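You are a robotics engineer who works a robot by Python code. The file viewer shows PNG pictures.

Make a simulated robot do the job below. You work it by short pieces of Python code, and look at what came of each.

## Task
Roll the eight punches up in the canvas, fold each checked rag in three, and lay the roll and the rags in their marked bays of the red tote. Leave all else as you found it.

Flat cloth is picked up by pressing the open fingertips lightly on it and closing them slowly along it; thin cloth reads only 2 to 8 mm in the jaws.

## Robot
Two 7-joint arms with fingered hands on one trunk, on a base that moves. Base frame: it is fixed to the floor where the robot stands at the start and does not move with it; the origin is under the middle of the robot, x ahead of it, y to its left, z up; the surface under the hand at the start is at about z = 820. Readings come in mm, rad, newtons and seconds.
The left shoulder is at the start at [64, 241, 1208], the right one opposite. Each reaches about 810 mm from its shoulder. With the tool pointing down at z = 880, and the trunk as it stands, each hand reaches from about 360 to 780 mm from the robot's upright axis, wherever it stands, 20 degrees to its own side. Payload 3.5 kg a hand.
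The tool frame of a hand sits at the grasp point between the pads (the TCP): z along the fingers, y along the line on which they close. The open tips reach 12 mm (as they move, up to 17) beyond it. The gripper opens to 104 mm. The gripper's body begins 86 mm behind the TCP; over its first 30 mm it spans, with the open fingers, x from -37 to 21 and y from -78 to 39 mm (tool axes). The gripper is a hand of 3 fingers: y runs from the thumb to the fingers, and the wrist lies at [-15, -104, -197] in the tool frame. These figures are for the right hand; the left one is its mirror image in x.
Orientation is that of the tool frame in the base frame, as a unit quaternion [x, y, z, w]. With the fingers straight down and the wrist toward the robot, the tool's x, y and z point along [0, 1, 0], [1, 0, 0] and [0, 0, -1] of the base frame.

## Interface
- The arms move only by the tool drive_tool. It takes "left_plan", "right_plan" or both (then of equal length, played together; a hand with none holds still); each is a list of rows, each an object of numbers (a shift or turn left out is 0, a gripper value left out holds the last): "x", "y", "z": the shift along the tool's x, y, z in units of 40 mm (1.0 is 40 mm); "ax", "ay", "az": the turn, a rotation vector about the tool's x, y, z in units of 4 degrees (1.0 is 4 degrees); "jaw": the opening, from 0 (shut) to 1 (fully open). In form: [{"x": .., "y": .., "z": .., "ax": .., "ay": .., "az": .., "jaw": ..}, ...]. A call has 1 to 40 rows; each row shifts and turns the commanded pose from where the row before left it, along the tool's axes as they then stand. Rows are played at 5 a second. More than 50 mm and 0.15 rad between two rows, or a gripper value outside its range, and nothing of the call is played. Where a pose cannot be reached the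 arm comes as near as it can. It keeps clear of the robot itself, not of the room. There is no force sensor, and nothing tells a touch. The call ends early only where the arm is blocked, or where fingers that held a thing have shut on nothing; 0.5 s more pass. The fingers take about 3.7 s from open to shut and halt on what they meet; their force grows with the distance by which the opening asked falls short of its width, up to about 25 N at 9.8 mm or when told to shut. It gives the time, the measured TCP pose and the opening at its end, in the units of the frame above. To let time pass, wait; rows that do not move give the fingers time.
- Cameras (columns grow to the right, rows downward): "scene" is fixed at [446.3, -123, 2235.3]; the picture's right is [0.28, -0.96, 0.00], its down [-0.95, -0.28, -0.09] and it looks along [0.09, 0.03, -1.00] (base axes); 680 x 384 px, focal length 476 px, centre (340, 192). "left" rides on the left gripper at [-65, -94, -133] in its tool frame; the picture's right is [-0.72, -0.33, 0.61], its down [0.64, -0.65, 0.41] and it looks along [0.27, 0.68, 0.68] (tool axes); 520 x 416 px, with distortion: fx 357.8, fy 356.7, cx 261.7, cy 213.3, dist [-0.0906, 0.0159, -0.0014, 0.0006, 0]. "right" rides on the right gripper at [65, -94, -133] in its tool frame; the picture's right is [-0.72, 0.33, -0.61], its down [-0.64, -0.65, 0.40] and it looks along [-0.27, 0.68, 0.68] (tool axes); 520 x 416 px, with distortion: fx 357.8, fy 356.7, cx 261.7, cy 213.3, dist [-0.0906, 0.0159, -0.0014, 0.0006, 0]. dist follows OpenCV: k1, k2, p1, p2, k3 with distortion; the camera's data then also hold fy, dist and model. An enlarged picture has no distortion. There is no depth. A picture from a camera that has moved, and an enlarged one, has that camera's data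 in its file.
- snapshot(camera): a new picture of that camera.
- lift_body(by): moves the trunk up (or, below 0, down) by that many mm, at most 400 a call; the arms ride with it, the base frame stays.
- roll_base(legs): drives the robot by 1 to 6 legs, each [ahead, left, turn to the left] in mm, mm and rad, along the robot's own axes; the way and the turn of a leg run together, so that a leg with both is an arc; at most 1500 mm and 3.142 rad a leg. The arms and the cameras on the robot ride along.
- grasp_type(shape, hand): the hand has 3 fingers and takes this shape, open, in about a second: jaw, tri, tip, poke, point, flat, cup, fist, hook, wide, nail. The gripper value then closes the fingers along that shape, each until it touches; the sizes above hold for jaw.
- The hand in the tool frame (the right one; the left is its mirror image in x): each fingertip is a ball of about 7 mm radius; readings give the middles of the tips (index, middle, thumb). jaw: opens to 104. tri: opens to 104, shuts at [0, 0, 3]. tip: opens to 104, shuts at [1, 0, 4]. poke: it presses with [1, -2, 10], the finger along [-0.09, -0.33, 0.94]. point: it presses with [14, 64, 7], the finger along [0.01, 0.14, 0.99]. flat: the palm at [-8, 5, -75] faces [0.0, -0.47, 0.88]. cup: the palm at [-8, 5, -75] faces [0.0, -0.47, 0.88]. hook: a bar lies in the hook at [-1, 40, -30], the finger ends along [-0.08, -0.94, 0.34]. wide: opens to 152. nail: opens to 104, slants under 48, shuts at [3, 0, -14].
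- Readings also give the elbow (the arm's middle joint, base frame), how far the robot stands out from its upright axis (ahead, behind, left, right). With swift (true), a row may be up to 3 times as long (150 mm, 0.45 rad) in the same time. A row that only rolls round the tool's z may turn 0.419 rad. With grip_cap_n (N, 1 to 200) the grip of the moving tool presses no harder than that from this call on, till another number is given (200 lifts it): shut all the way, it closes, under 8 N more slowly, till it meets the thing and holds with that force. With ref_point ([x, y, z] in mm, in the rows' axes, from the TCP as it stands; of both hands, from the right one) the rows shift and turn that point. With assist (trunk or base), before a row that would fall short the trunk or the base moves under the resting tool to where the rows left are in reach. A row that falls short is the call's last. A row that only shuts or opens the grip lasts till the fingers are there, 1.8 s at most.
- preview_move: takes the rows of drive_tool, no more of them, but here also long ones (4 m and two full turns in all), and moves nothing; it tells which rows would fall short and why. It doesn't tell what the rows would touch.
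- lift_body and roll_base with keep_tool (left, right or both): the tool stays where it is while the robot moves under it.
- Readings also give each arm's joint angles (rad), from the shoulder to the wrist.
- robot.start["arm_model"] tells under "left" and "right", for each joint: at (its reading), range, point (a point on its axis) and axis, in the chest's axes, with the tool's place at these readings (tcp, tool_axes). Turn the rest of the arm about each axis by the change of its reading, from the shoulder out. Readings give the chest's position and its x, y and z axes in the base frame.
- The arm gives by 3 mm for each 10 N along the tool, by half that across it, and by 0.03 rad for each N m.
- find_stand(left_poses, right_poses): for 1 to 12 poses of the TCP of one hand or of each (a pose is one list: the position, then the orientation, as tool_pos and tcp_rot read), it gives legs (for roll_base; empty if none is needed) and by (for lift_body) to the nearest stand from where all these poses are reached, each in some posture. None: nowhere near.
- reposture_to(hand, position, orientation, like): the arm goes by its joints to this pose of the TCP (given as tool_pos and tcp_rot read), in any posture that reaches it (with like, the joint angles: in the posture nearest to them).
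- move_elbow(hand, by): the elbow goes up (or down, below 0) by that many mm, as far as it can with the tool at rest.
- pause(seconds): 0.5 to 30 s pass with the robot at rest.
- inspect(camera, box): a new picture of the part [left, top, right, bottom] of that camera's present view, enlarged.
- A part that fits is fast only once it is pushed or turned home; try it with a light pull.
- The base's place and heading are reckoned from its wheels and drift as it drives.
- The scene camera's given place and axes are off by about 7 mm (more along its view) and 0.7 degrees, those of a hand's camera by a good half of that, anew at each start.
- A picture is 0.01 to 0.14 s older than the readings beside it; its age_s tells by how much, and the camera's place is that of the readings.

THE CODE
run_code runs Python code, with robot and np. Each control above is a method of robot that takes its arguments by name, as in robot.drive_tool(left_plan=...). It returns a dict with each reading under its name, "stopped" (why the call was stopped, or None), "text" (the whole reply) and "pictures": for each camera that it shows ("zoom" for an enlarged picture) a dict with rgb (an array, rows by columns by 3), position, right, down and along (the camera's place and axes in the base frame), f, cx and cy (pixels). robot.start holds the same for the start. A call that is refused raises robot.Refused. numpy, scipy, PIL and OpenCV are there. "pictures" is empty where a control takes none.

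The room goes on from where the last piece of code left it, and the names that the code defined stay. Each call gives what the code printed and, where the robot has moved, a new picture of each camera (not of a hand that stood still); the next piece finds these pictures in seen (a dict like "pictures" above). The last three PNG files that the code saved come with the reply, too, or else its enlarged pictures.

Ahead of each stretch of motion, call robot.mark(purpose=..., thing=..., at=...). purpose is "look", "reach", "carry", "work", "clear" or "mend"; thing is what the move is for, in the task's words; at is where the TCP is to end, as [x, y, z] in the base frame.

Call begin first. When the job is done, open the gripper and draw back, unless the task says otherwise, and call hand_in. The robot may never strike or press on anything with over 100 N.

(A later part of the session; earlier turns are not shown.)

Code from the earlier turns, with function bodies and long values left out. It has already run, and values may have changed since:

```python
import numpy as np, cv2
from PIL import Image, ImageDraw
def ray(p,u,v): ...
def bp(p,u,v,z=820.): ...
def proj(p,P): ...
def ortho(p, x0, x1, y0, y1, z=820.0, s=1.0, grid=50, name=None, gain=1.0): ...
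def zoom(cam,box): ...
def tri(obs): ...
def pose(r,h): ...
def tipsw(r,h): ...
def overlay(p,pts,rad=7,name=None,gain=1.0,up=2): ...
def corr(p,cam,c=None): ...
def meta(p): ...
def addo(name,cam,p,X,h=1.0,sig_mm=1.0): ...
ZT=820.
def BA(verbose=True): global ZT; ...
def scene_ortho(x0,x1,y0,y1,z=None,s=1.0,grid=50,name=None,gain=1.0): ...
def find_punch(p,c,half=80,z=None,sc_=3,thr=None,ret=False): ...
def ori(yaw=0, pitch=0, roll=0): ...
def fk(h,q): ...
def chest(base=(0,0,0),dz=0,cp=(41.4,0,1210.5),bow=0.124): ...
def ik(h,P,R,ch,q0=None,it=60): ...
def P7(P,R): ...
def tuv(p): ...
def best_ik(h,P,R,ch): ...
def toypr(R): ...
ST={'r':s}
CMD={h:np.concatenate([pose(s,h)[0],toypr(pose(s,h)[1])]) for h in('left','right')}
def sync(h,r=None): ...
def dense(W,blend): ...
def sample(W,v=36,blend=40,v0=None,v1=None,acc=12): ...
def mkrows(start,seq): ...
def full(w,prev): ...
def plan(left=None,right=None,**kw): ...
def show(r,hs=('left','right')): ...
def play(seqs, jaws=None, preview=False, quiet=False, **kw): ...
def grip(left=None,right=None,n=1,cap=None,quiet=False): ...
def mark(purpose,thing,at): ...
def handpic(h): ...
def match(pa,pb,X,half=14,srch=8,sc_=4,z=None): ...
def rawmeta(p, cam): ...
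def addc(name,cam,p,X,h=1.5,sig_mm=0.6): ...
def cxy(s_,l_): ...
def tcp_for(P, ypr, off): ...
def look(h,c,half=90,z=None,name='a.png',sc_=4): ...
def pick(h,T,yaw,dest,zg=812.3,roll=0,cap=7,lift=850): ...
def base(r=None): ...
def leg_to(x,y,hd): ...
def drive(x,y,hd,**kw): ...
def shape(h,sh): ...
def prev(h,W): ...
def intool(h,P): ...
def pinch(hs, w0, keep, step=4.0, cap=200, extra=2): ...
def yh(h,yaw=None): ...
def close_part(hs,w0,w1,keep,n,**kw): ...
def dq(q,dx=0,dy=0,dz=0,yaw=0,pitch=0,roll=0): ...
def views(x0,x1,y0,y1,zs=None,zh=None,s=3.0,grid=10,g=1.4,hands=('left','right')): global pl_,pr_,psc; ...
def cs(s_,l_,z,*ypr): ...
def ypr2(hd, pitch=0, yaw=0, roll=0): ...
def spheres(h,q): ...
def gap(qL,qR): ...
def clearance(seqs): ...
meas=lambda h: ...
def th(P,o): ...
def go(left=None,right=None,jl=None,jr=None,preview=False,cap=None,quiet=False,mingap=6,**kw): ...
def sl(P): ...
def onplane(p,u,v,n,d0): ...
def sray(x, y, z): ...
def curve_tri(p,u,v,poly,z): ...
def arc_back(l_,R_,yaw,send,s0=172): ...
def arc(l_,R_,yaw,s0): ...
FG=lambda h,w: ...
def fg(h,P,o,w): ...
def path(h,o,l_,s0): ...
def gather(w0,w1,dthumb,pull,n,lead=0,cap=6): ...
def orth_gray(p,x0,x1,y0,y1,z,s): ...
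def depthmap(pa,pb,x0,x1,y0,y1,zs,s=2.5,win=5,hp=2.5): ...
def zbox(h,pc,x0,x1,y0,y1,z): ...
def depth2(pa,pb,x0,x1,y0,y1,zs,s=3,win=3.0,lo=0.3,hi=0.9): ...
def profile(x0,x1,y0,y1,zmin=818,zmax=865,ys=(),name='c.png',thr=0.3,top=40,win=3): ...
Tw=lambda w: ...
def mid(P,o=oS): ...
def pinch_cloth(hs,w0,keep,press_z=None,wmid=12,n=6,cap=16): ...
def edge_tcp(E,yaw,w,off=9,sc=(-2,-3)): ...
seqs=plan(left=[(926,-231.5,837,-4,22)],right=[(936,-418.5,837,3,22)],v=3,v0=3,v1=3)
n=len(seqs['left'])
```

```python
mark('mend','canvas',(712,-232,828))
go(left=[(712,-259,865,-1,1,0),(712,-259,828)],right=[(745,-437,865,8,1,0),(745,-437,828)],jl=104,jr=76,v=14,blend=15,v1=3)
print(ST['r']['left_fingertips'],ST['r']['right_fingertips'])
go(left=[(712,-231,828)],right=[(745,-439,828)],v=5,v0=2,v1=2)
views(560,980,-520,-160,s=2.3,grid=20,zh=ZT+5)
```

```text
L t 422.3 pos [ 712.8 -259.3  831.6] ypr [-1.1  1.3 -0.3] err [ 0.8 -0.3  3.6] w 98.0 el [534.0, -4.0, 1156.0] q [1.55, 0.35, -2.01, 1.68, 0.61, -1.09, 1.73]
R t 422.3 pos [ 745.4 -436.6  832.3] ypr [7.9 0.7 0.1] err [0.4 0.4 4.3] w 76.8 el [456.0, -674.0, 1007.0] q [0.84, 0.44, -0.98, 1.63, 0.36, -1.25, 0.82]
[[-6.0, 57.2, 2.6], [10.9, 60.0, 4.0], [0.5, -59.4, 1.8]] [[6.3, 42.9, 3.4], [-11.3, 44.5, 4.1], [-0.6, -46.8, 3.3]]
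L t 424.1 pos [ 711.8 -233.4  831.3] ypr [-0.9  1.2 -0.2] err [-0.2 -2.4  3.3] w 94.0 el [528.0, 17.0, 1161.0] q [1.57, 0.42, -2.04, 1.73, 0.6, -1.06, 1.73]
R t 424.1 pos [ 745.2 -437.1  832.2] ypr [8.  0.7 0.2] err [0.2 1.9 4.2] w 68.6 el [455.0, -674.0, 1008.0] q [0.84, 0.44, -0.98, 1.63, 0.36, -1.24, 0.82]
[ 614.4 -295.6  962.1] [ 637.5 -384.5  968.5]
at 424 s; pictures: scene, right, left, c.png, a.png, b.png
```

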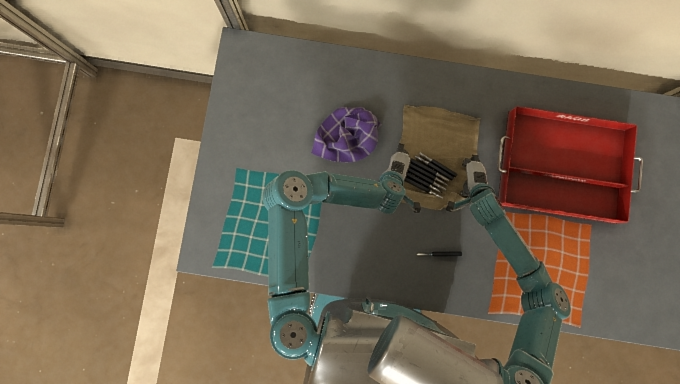

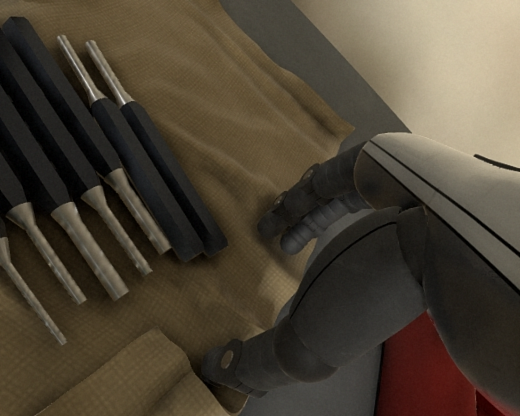

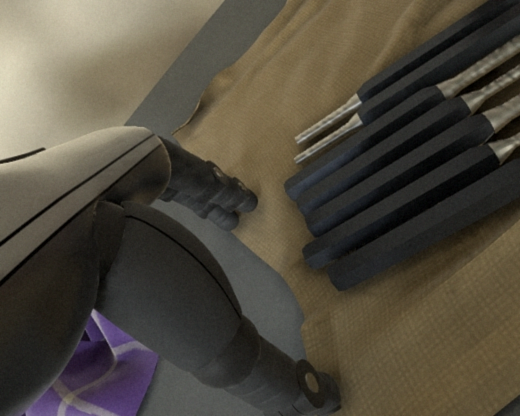

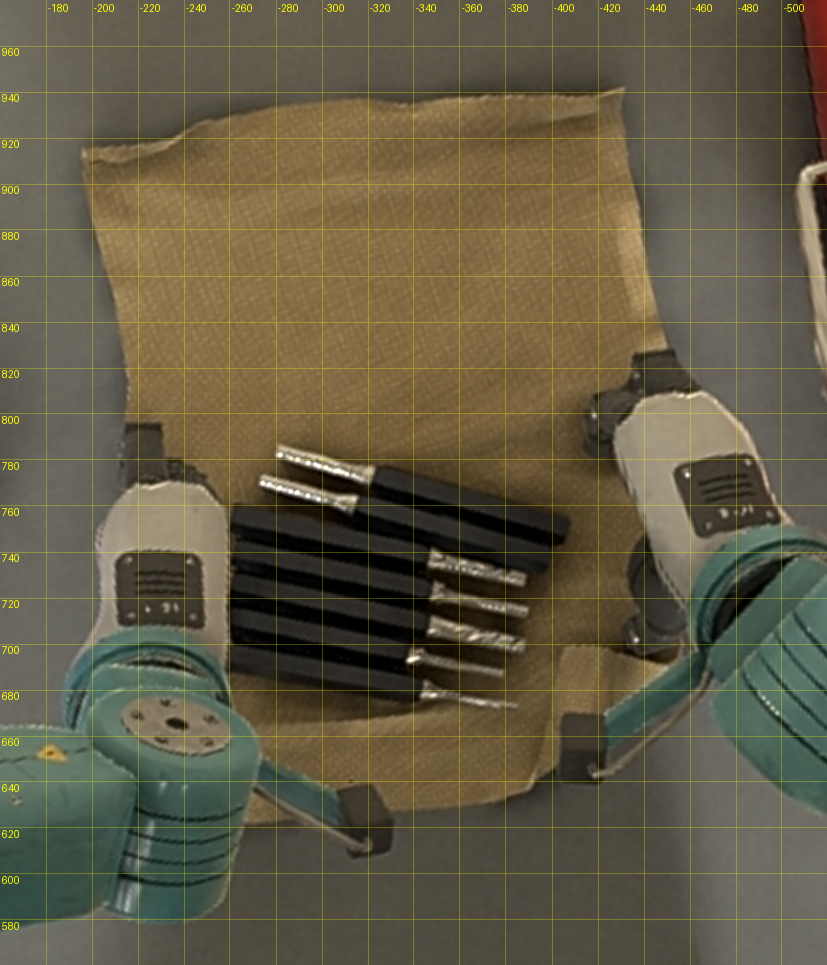

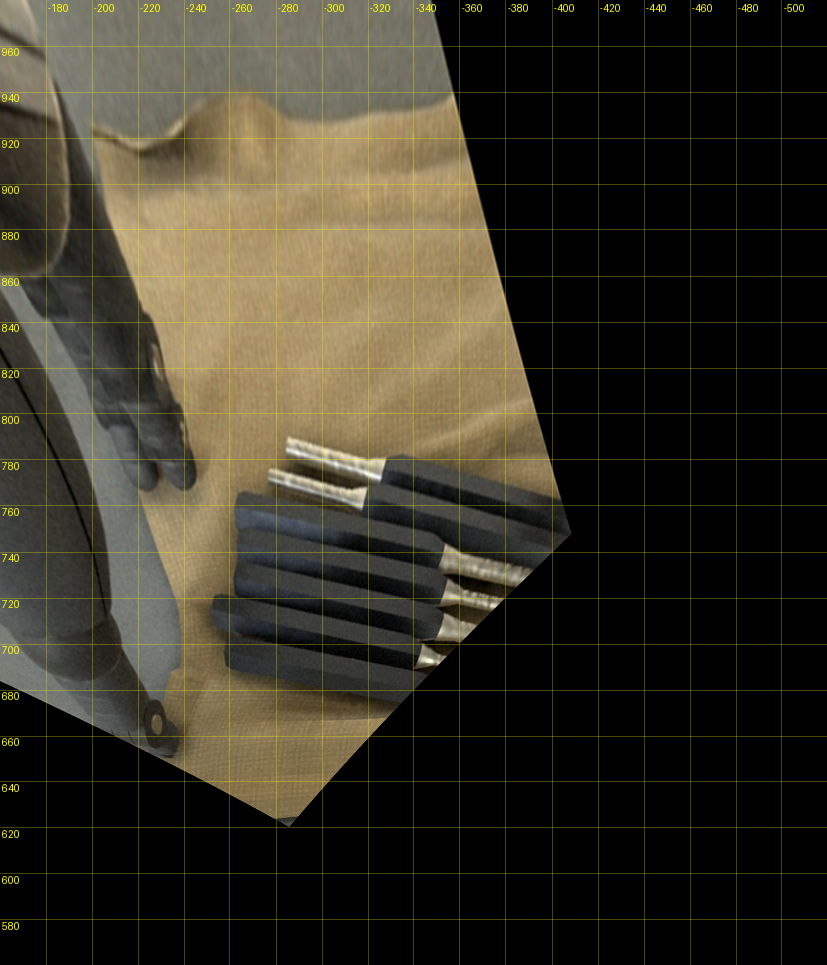

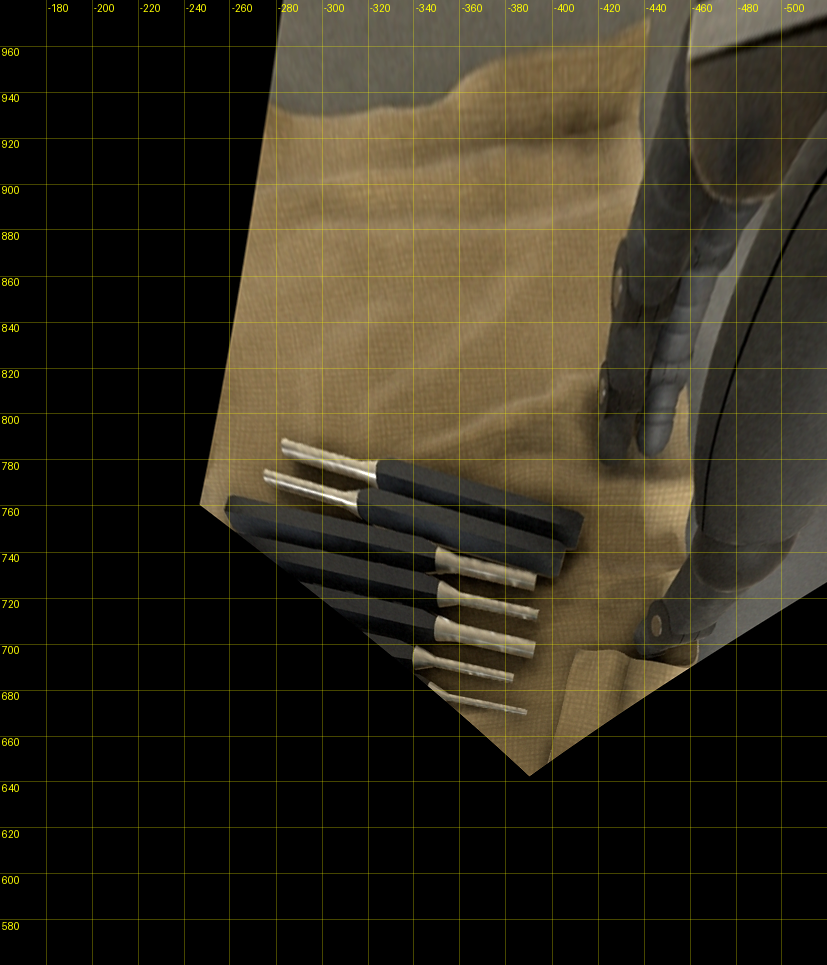

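```python
o=(37,-18,0); P1=np.array([684,-417.5]); nrm=np.array([0.79,0.61]); P2=P1-nrm*50
mark('mend','canvas corner',fg('right',(*P2,825),o,40))
go(right=[(745,-439,852),fg('right',(*P1,852),o,40),fg('right',(*P1,825),o,40)],jr={1:40},v=14,blend=12,v1=3)
go(right=[fg('right',(*P2,825),o,40)],v=7,v0=3,v1=3)
views(560,820,-520,-200,s=3,grid=20,zh=ZT+3)
```

```text
R t 426.6 pos [ 715.8 -435.7  857.1] ypr [18.4 -5.8  0.2] err [52.9 -5.4 20.4] w 40.8 el [464.0, -690.0, 1026.0] q [0.91, 0.5, -0.98, 1.72, 0.6, -1.33, 0.64]
STOPPED: stopped in row 7 (right hand): the held thing left the tool; the commanded pose is now the measured one | time_s: 426.6
left_tool_pos: [712.9, -232.7, 832.1]
left_tcp_rot: [0.713, 0.701, 0.009, 0.009]
left_gripper_width: 94.8
left_shape: jaw
left_fingertips: [[-6.0, 57.2, 2.6], [10.9, 60.0, 4.0], [-1.3, -54.9, 2.0]]
left_joint angles: [1.569, 0.426, -2.035, 1.73, 0.592, -1.065, 1.728]
left_elbow: [527.0, 17.0, 1162.0]
right_tool_pos: [715.8, -435.7, 857.1]
right_tcp_rot: [0.584, 0.81, -0.04, -0.031]
r
Traceback (most recent call last):
  File "code156", line 4, in <module>
    go(right=[(745,-439,852),fg('right',(*P1,852),o,40),fg('right',(*P1,825),o,40)],jr={1:40},v=14,blend=12,v1=3)
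    ~~^^^^^^^^^^^^^^^^^^^^^^^^^^^^^^^^^^^^^^^^^^^^^^^^^^^^^^^^^^^^^^^^^^^^^^^^^^^^^^^^^^^^^^^^^^^^^^^^^^^^^^^^^^^
  File "code63", line 13, in go
    return play(seqs,jaws,False,quiet,**({} if cap is None else dict(grip_cap_n=cap)))
  File "code12", line 64, in play
    raise RuntimeError('stopped: '+str(r['stopped']))
RuntimeError: stopped: stopped in row 7 (right hand): the held thing left the tool; the commanded pose is now the measured one
at 427 s; pictures: scene, right
```

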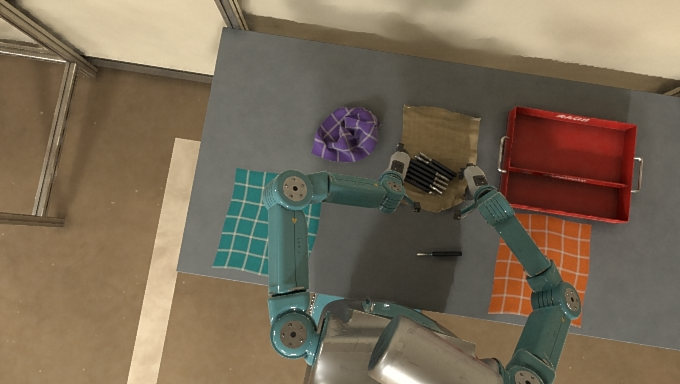

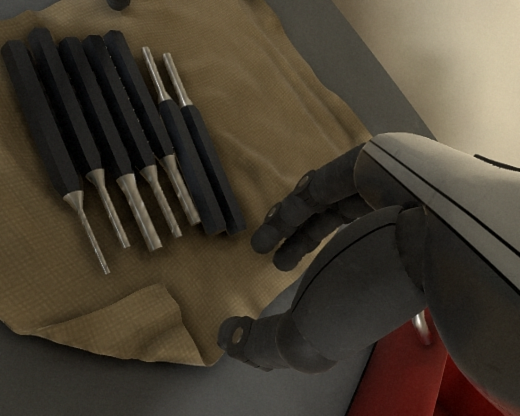

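```python
views(580,800,-500,-240,s=3.5,grid=20,zh=ZT+5,hands=('right',))
```

```text
[ 615.6 -295.1  962.1] [ 615.9 -398.5 1003.5]
at 429 s; pictures: c.png, b.png
```

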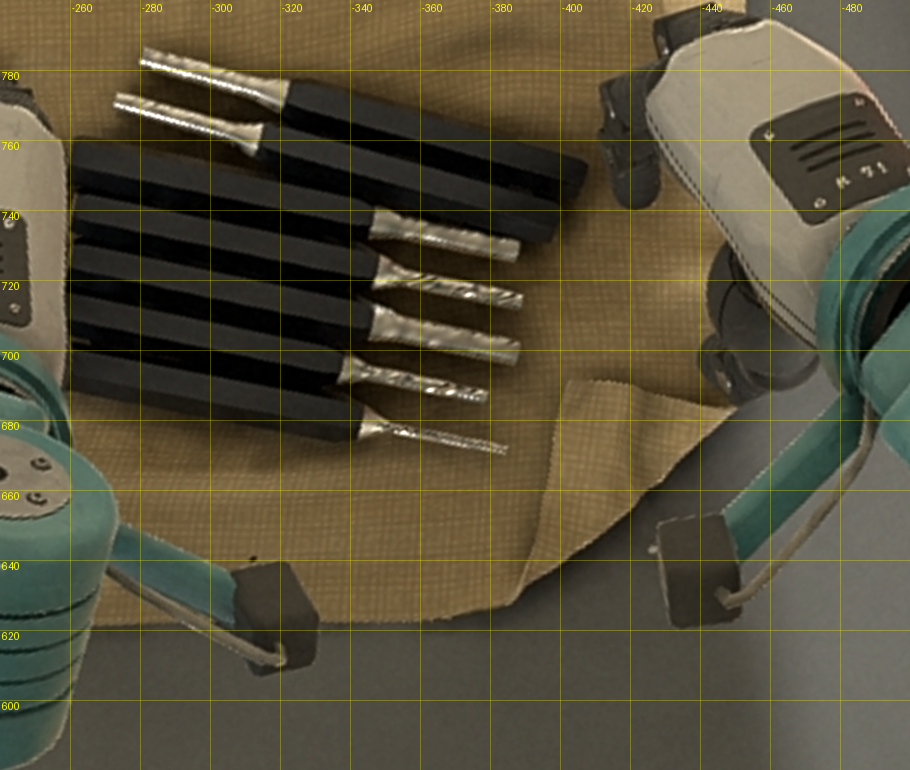

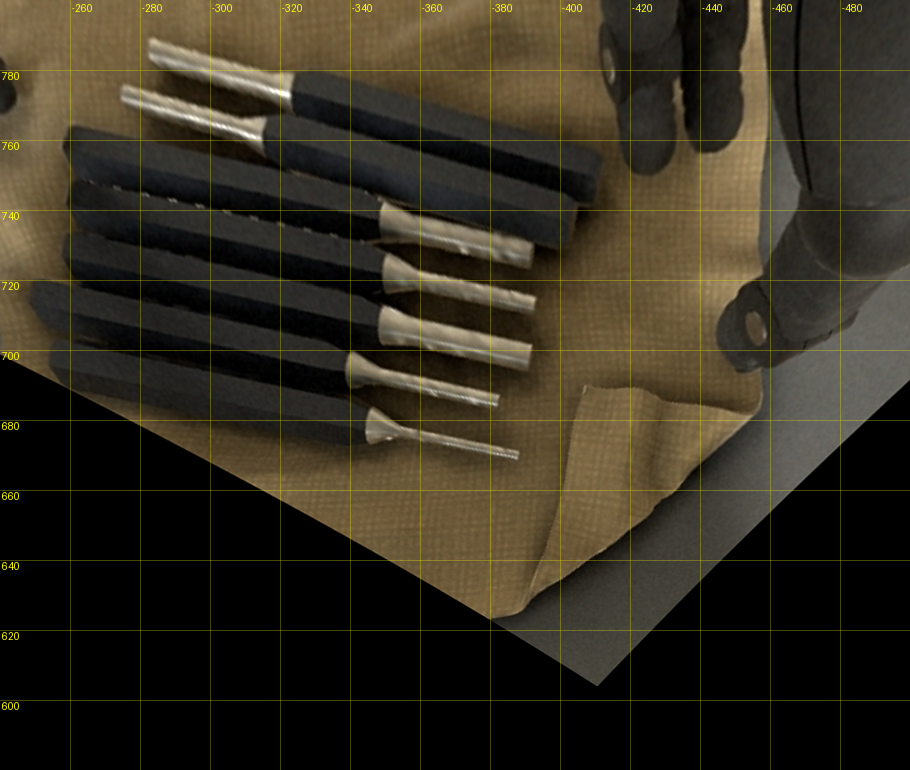

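```python
o=(40,-18,0); P1=np.array([678.5,-414]); nrm=np.array([0.75,0.66]); P2=P1-nrm*50
mark('mend','canvas corner',fg('right',(*P2,825),o,40))
go(right=[fg('right',(*P1,850),o,40),fg('right',(*P1,825),o,40)],v=14,blend=12,v1=3)
go(right=[fg('right',(*P2,825),o,40)],v=7,v0=3,v1=3)
views(560,800,-500,-240,s=3.5,grid=20,zh=ZT+3,hands=('right',))
```

```text
R t 431.8 pos [ 658.9 -426.8  839.9] ypr [ 40.  -17.4  -0.1] err [0.8 1.1 3.2] w 40.4 el [470.0, -687.0, 1032.0] q [0.95, 0.49, -1.06, 1.71, 0.83, -1.41, 0.31]
R t 433.9 pos [ 622.8 -458.7  841. ] ypr [ 40.1 -17.1  -0.1] err [2.2 2.2 4.3] w 39.8 el [443.0, -726.0, 1031.0] q [0.87, 0.64, -1.04, 1.91, 0.84, -1.41, 0.35]
[ 615.3 -294.7  961.8] [ 538.7 -441.1 1000.7]
at 434 s; pictures: scene, right, left, c.png, b.png
```

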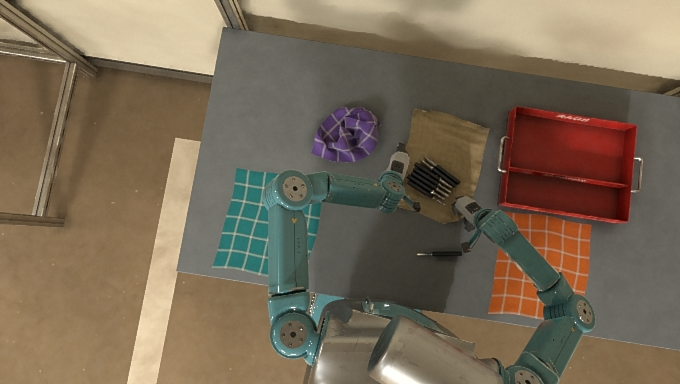

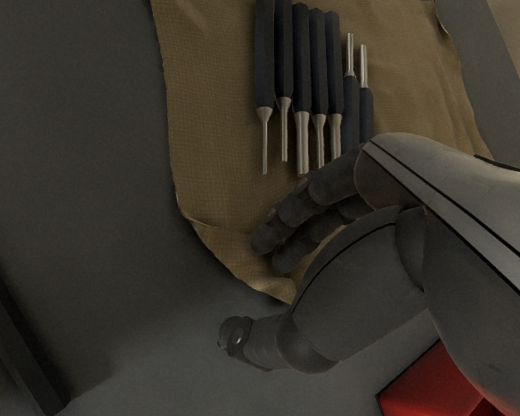

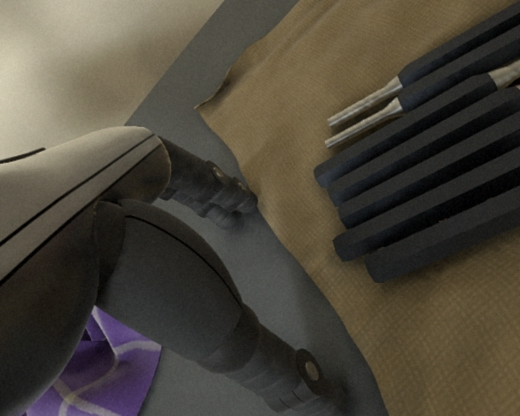

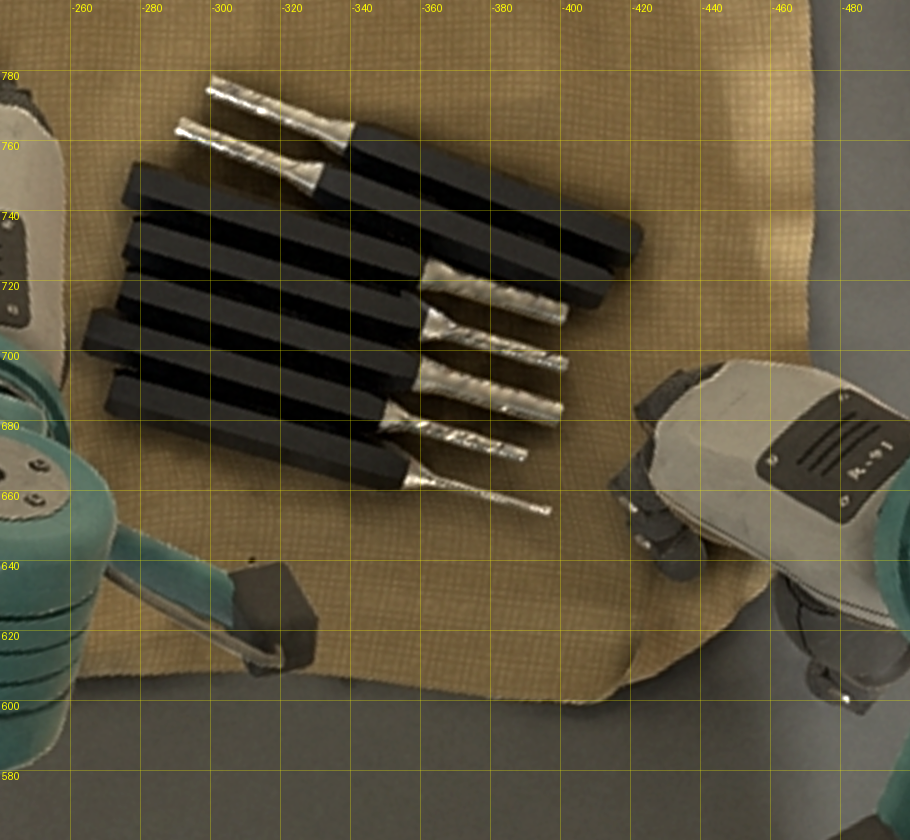

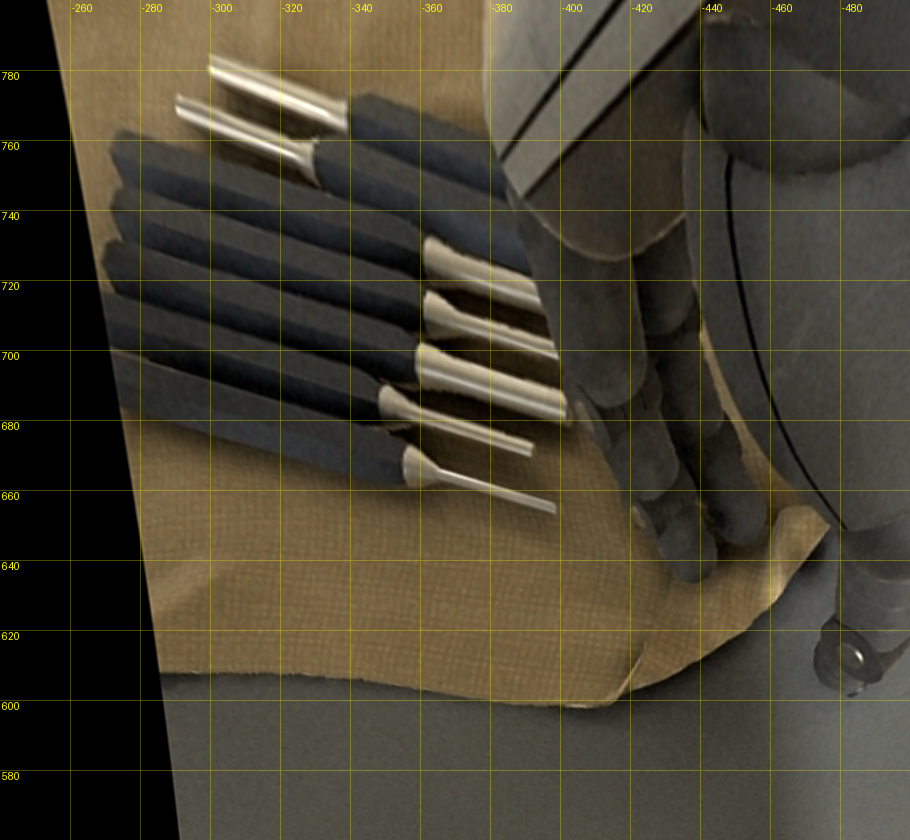

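```python
mark('clear','canvas corner',(625,-460,875))
q=CMD['right']
go(left=[(712,-231,850),(708,-245,885,-10,0,0)],right=[dq(q,-2,-2,15),dq(q,-2,-2,36)],v=14,blend=10,v0=5)
views(560,960,-520,-180,s=2.4,grid=20,zh=ZT+3)
```

```text
L t 435.5 pos [ 708.2 -246.1  888.5] ypr [-10.    0.4  -0. ] err [ 0.2 -1.1  3.5] w 102.8 el [527.0, 29.0, 1201.0] q [1.71, 0.47, -2.01, 1.83, 0.74, -1.01, 1.54]
R t 435.5 pos [ 618.9 -463.   872.6] ypr [ 40.  -18.1  -0.2] err [ 0.3 -0.1 -0.1] w 39.8 el [450.0, -730.0, 1042.1] q [0.92, 0.65, -1.01, 1.97, 0.9, -1.5, 0.38]
[ 604.6 -292.6 1020.5] [ 536.7 -443.4 1033. ]
at 436 s; pictures: scene, right, left, c.png, a.png, b.png
```

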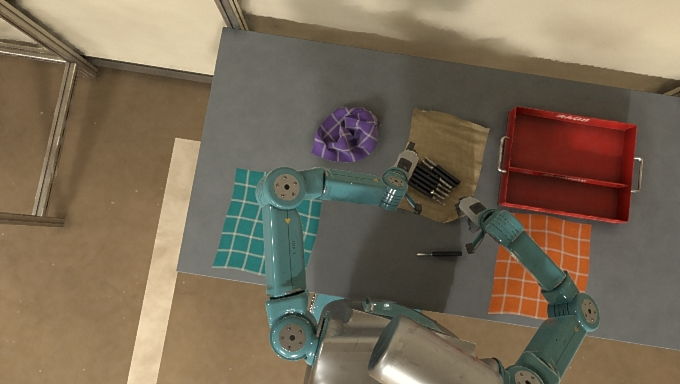

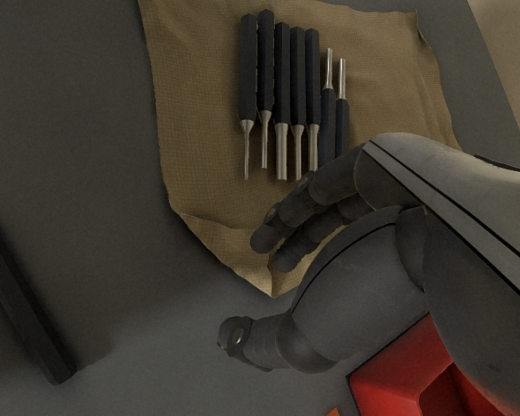

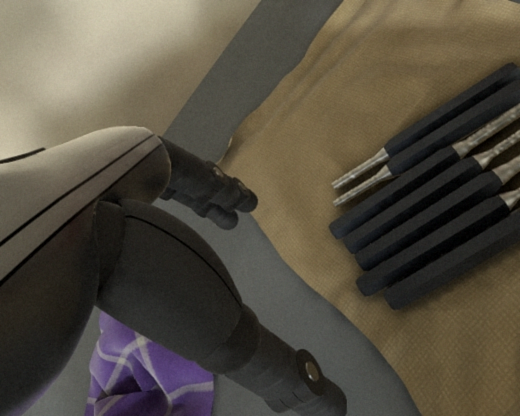

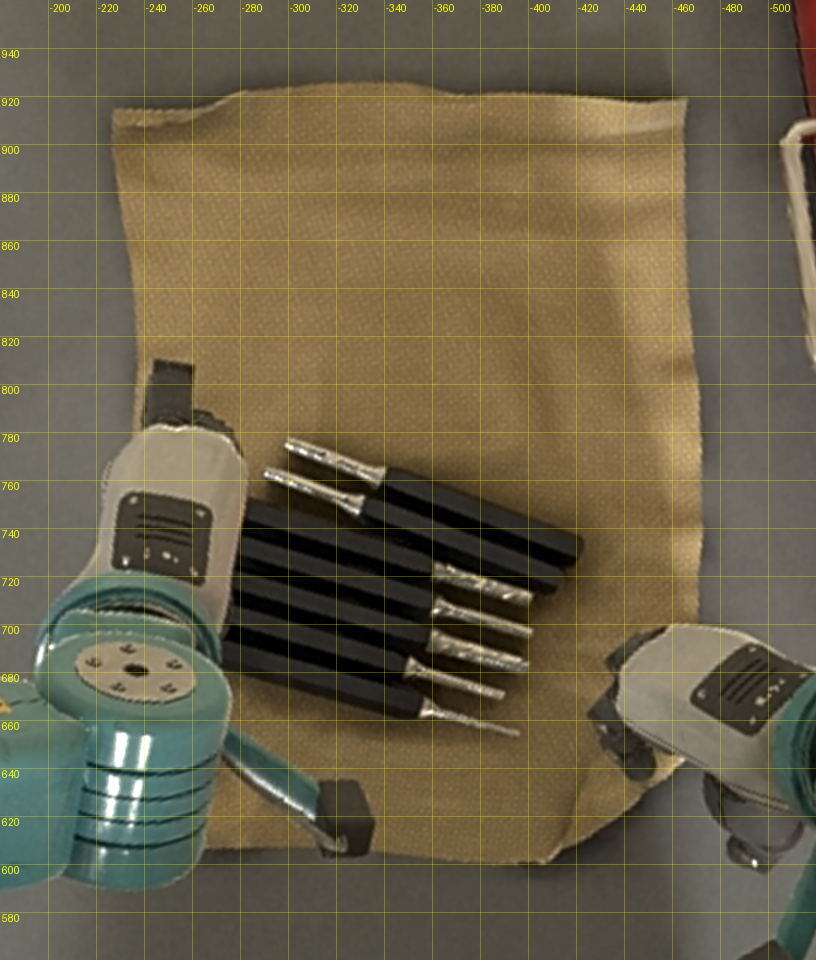

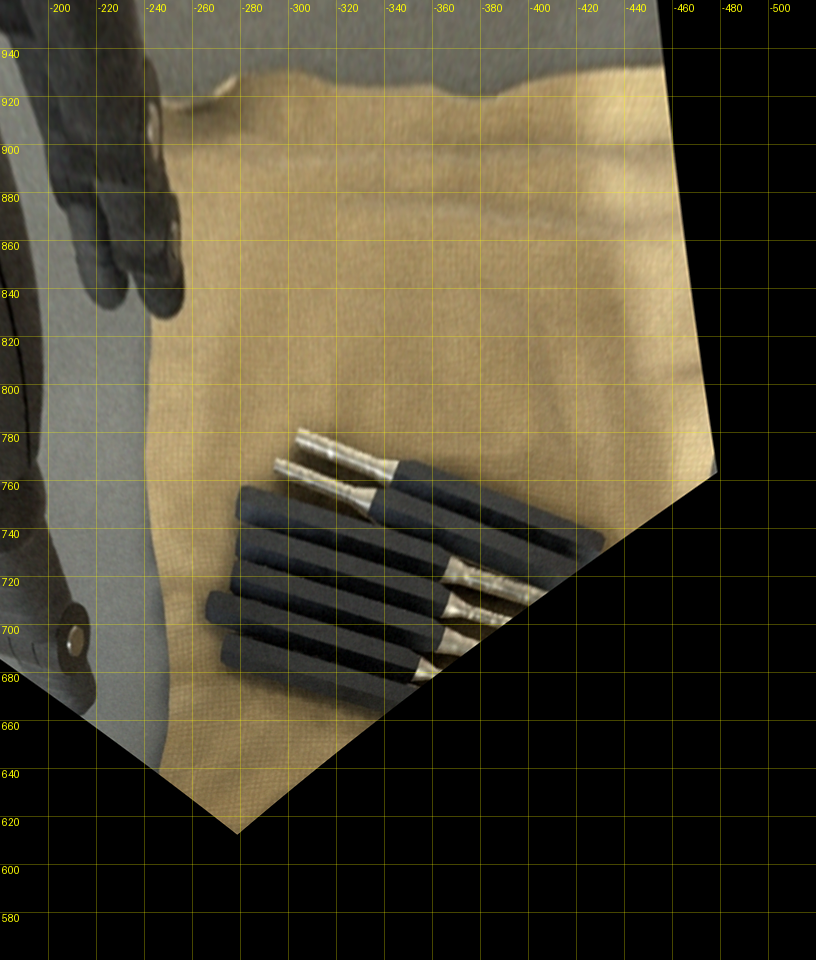

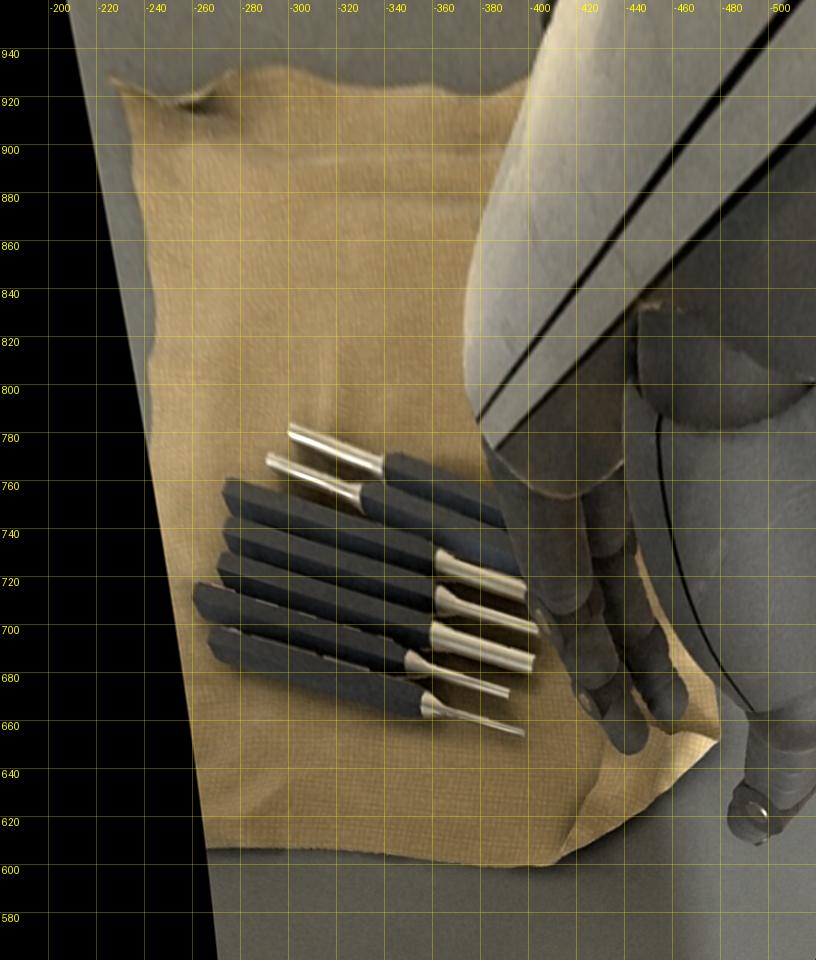

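```python
z2=zoom('right',(150,150,340,310)); Image.fromarray(np.clip(z2['rgb']*1.8,0,255).astype(np.uint8)).save('b.png')
scene_ortho(580,720,-500,-360,s=6,grid=10,name='c.png',gain=1.3)
```

```text
at 436 s; pictures: b.png, c.png
```

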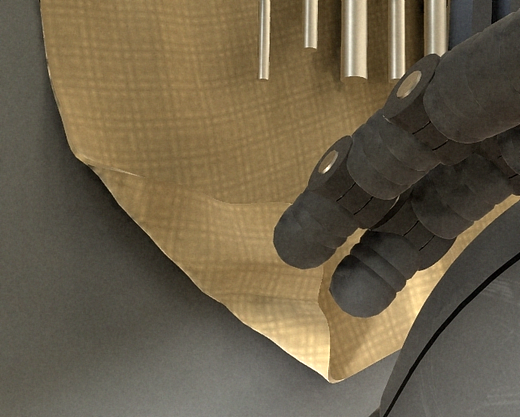

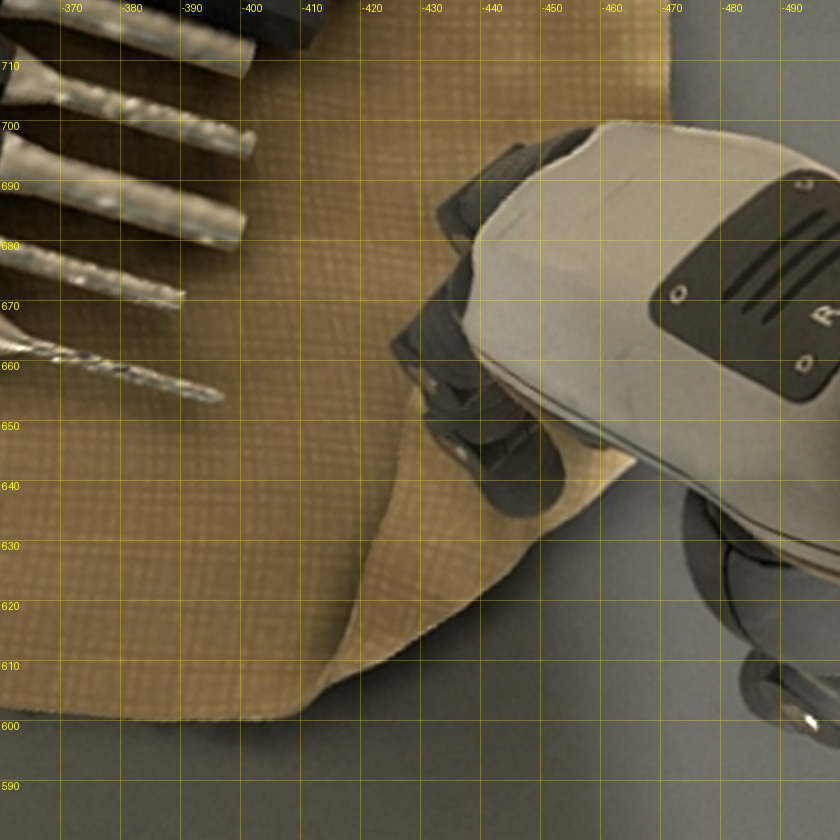

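```python
o=(39,-18,0); P1=np.array([670,-425.5]); nrm=np.array([0.78,0.62]); P2=P1-nrm*88
mark('mend','canvas corner',fg('right',(*P2,829),o,40))
go(right=[fg('right',(*P1,848),o,40),fg('right',(*P1,829),o,40),fg('right',(*(P1-nrm*50),828.5),o,40),fg('right',(*P2,828.5),o,40),fg('right',(*(P2-nrm*6),860),o,40)],v=9,blend=5,v0=5,v1=5)
views(560,800,-520,-240,s=3.2,grid=20,zh=ZT+3,hands=('right',))
```

```text
R t 439.9 pos [ 575.6 -497.3  872. ] ypr [ 38.9 -18.2  -0.1] err [-0.4  0.   0.3] w 39.8 el [416.0, -771.0, 1051.0] q [0.84, 0.82, -0.99, 2.16, 0.91, -1.48, 0.44]
[ 604.6 -292.6 1020.3] [ 493.9 -475.9 1032.5]
at 440 s; pictures: scene, right, c.png, b.png
```

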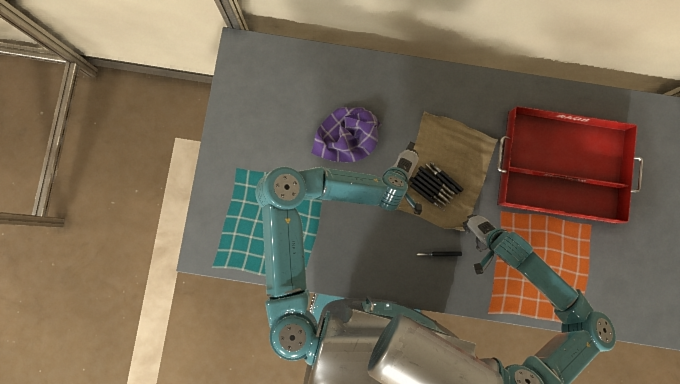

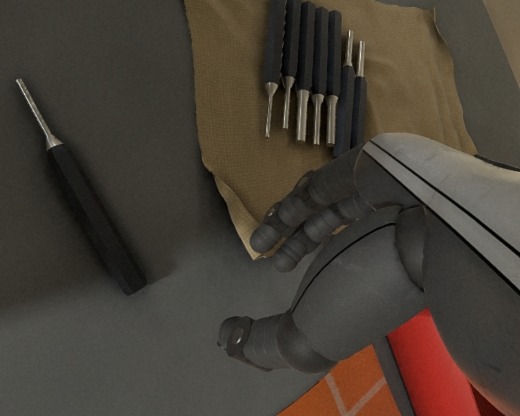

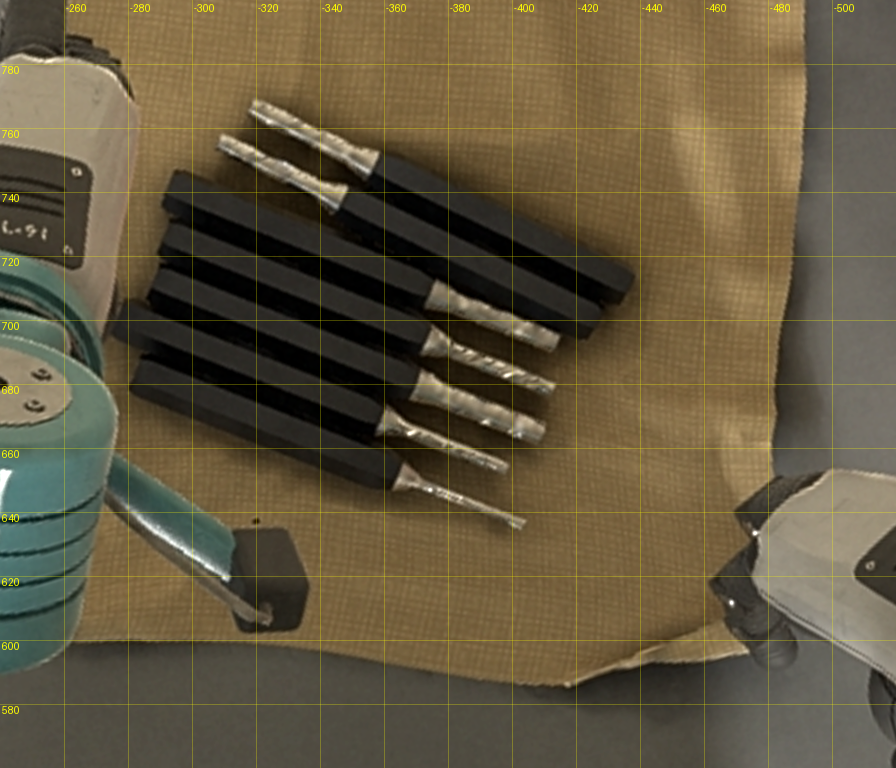

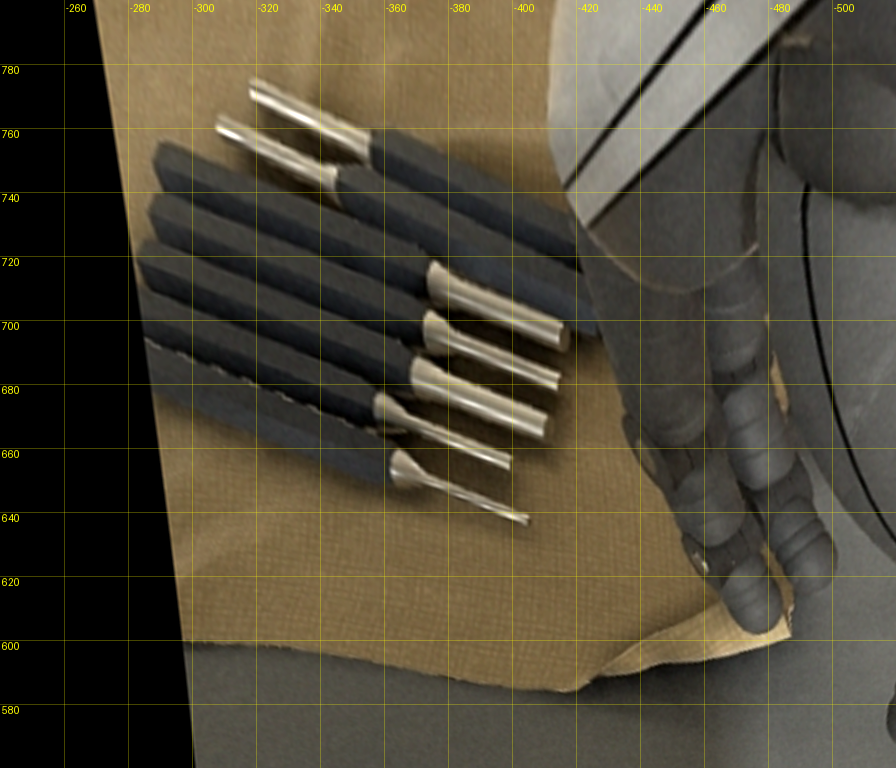

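```python
views(460,960,-560,-180,s=2.0,grid=20,zh=ZT+3,hands=('left',))
scene_ortho(620,800,-460,-260,z=ZT+8,s=5,grid=10,name='b.png',gain=2.0)
```

```text
[ 604.6 -292.6 1020.3] [ 493.9 -475.9 1032.5]
at 440 s; pictures: c.png, a.png, b.png
```

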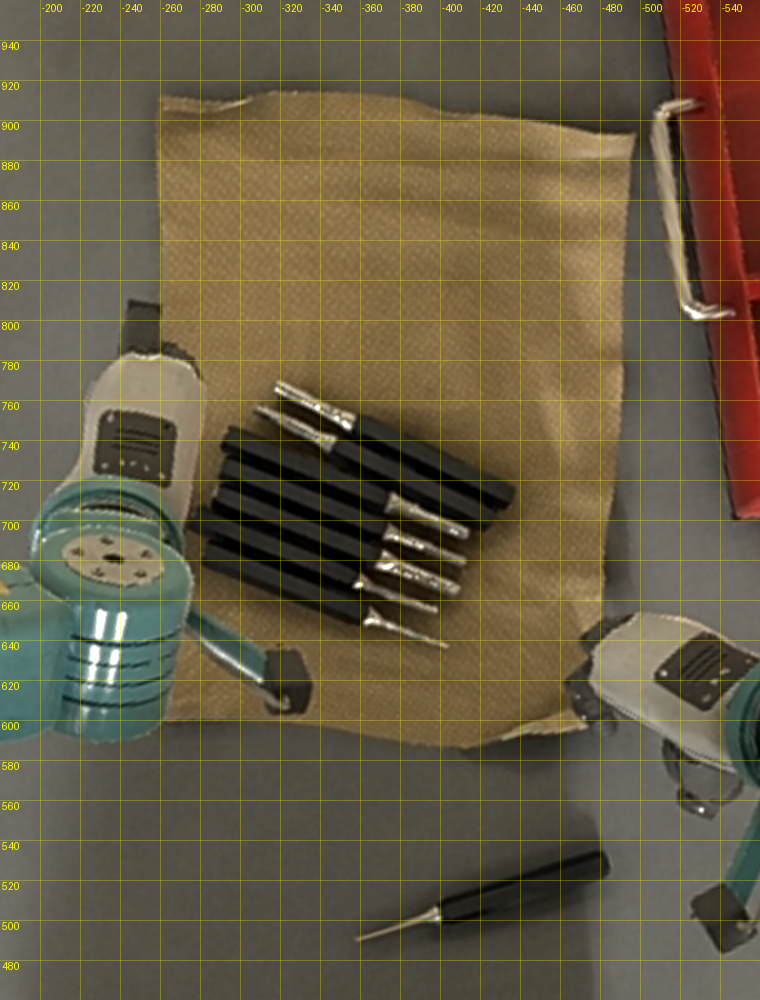

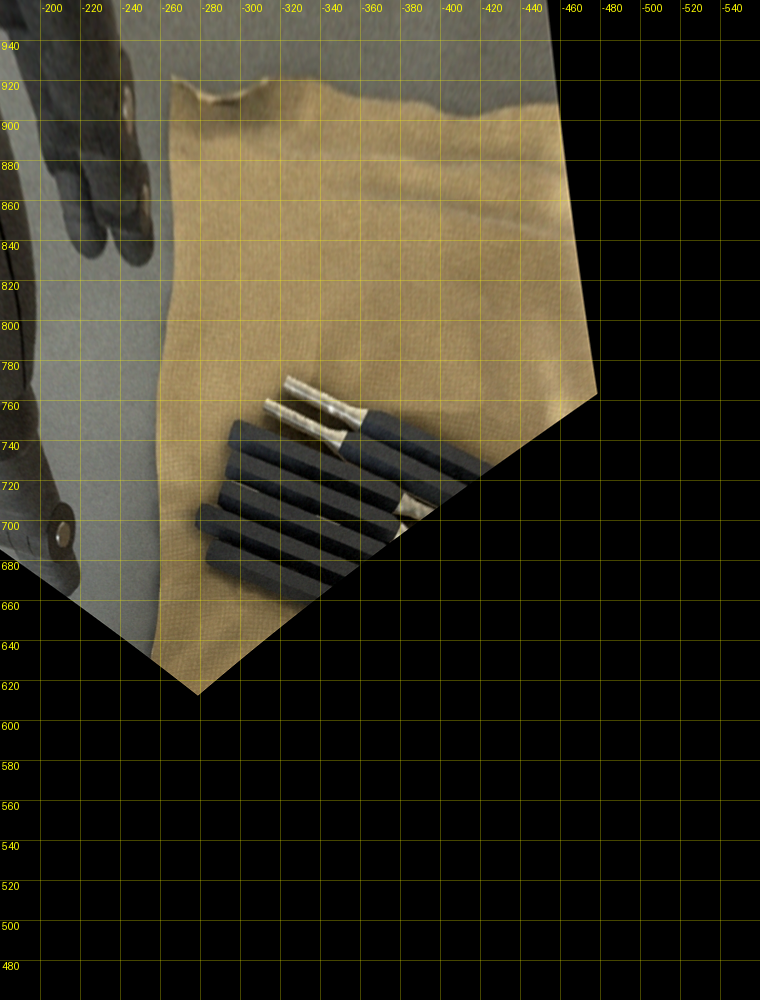

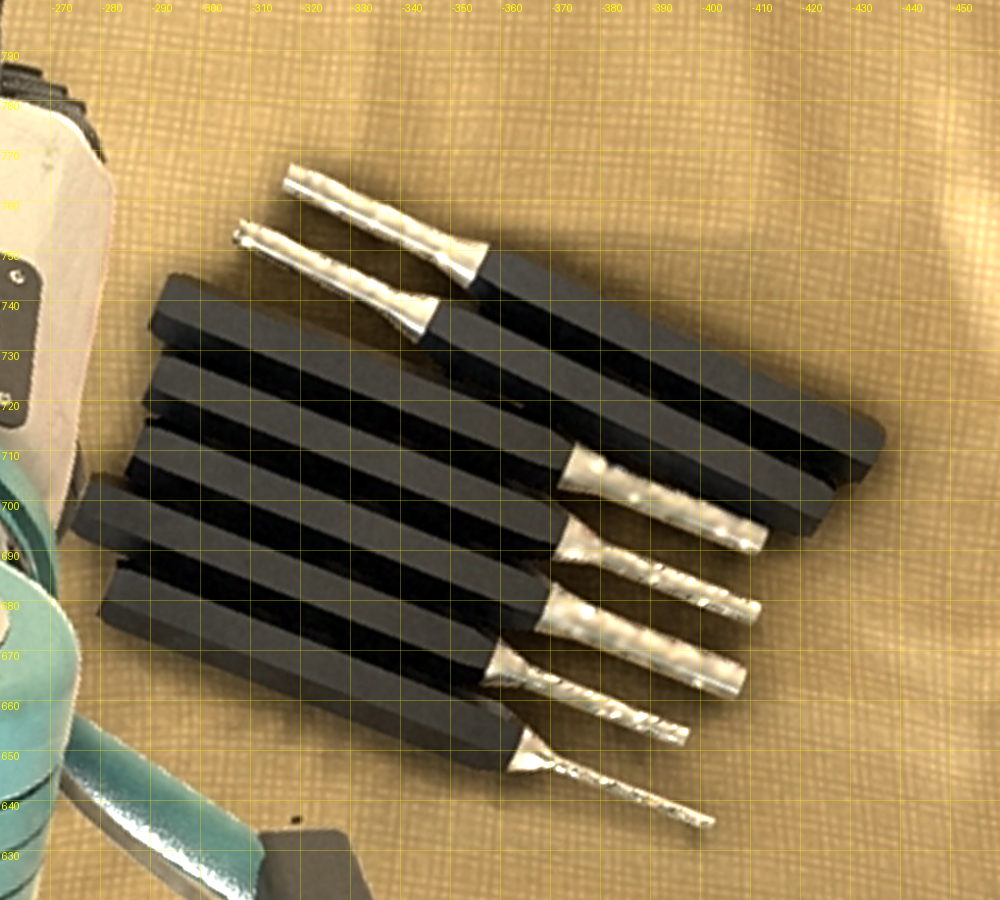

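```python
for o in [(39,-18,0),(50,-18,0),(50,-12,15),(60,-15,0)]:
    R_=np.array(fg('right',(612,-463,825),o,40))
    print(o,[round(gap(np.array(l,float),R_)[0]) for l in [(697,-361,870,-22,0,0),(697,-361,835,-22,0,0),(715,-378,835,-4,0,0)]])
```

```text
(39, -18, 0) [44, 37, -8]
(50, -18, 0) [48, 37, -8]
(50, -12, 15) [79, 66, 15]
(60, -15, 0) [59, 40, -4]
at 440 s; pictures: none, as the robot has not moved
```

```python
o=(50,-14,14); P=(617,-466)
print(gap(np.array((715,-378,835,-4,0,0.)),np.array(fg('right',(*P,826),o,40))))
mark('mend','row of punches',(697,-361.5,835))
go(left=[(697,-361.5,870,-22.5,0.7,0),(697,-361.5,850)],right=[fg('right',(*P,850),o,40),fg('right',(*P,826.5),o,40)],v=18,blend=12,v1=3)
views(580,820,-520,-240,s=3.2,grid=10,zh=ZT+7)
for nm,t in zip(('index','middle','thumb'),tipsw(ST['r'],'left')): print(nm,t)
```

```text
(np.float64(14.1), (np.int64(0), np.int64(4)))
L t 442.2 pos [ 697.6 -363.   853. ] ypr [-22.3   1.2   0.2] err [ 0.6 -1.5  3. ] w 102.8 el [547.0, -63.0, 1171.0] q [1.6, 0.16, -2.0, 1.59, 0.71, -0.92, 1.48]
R t 442.2 pos [ 601.2 -483.4  839.7] ypr [ 50.1 -13.6  13.9] err [1.6 0.9 2.8] w 39.6 el [414.0, -764.0, 1040.0] q [0.79, 0.78, -0.94, 1.86, 1.19, -1.24, 0.07]
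[ 584.6 -385.3  983.4] [ 538.2 -507.9 1007.8]
index [ 748.3 -390.2  851.6]
middle [ 756.  -375.9  851.2]
thumb [ 642.5 -340.3  849.5]
at 442 s; pictures: scene, right, left, c.png, a.png, b.png
```

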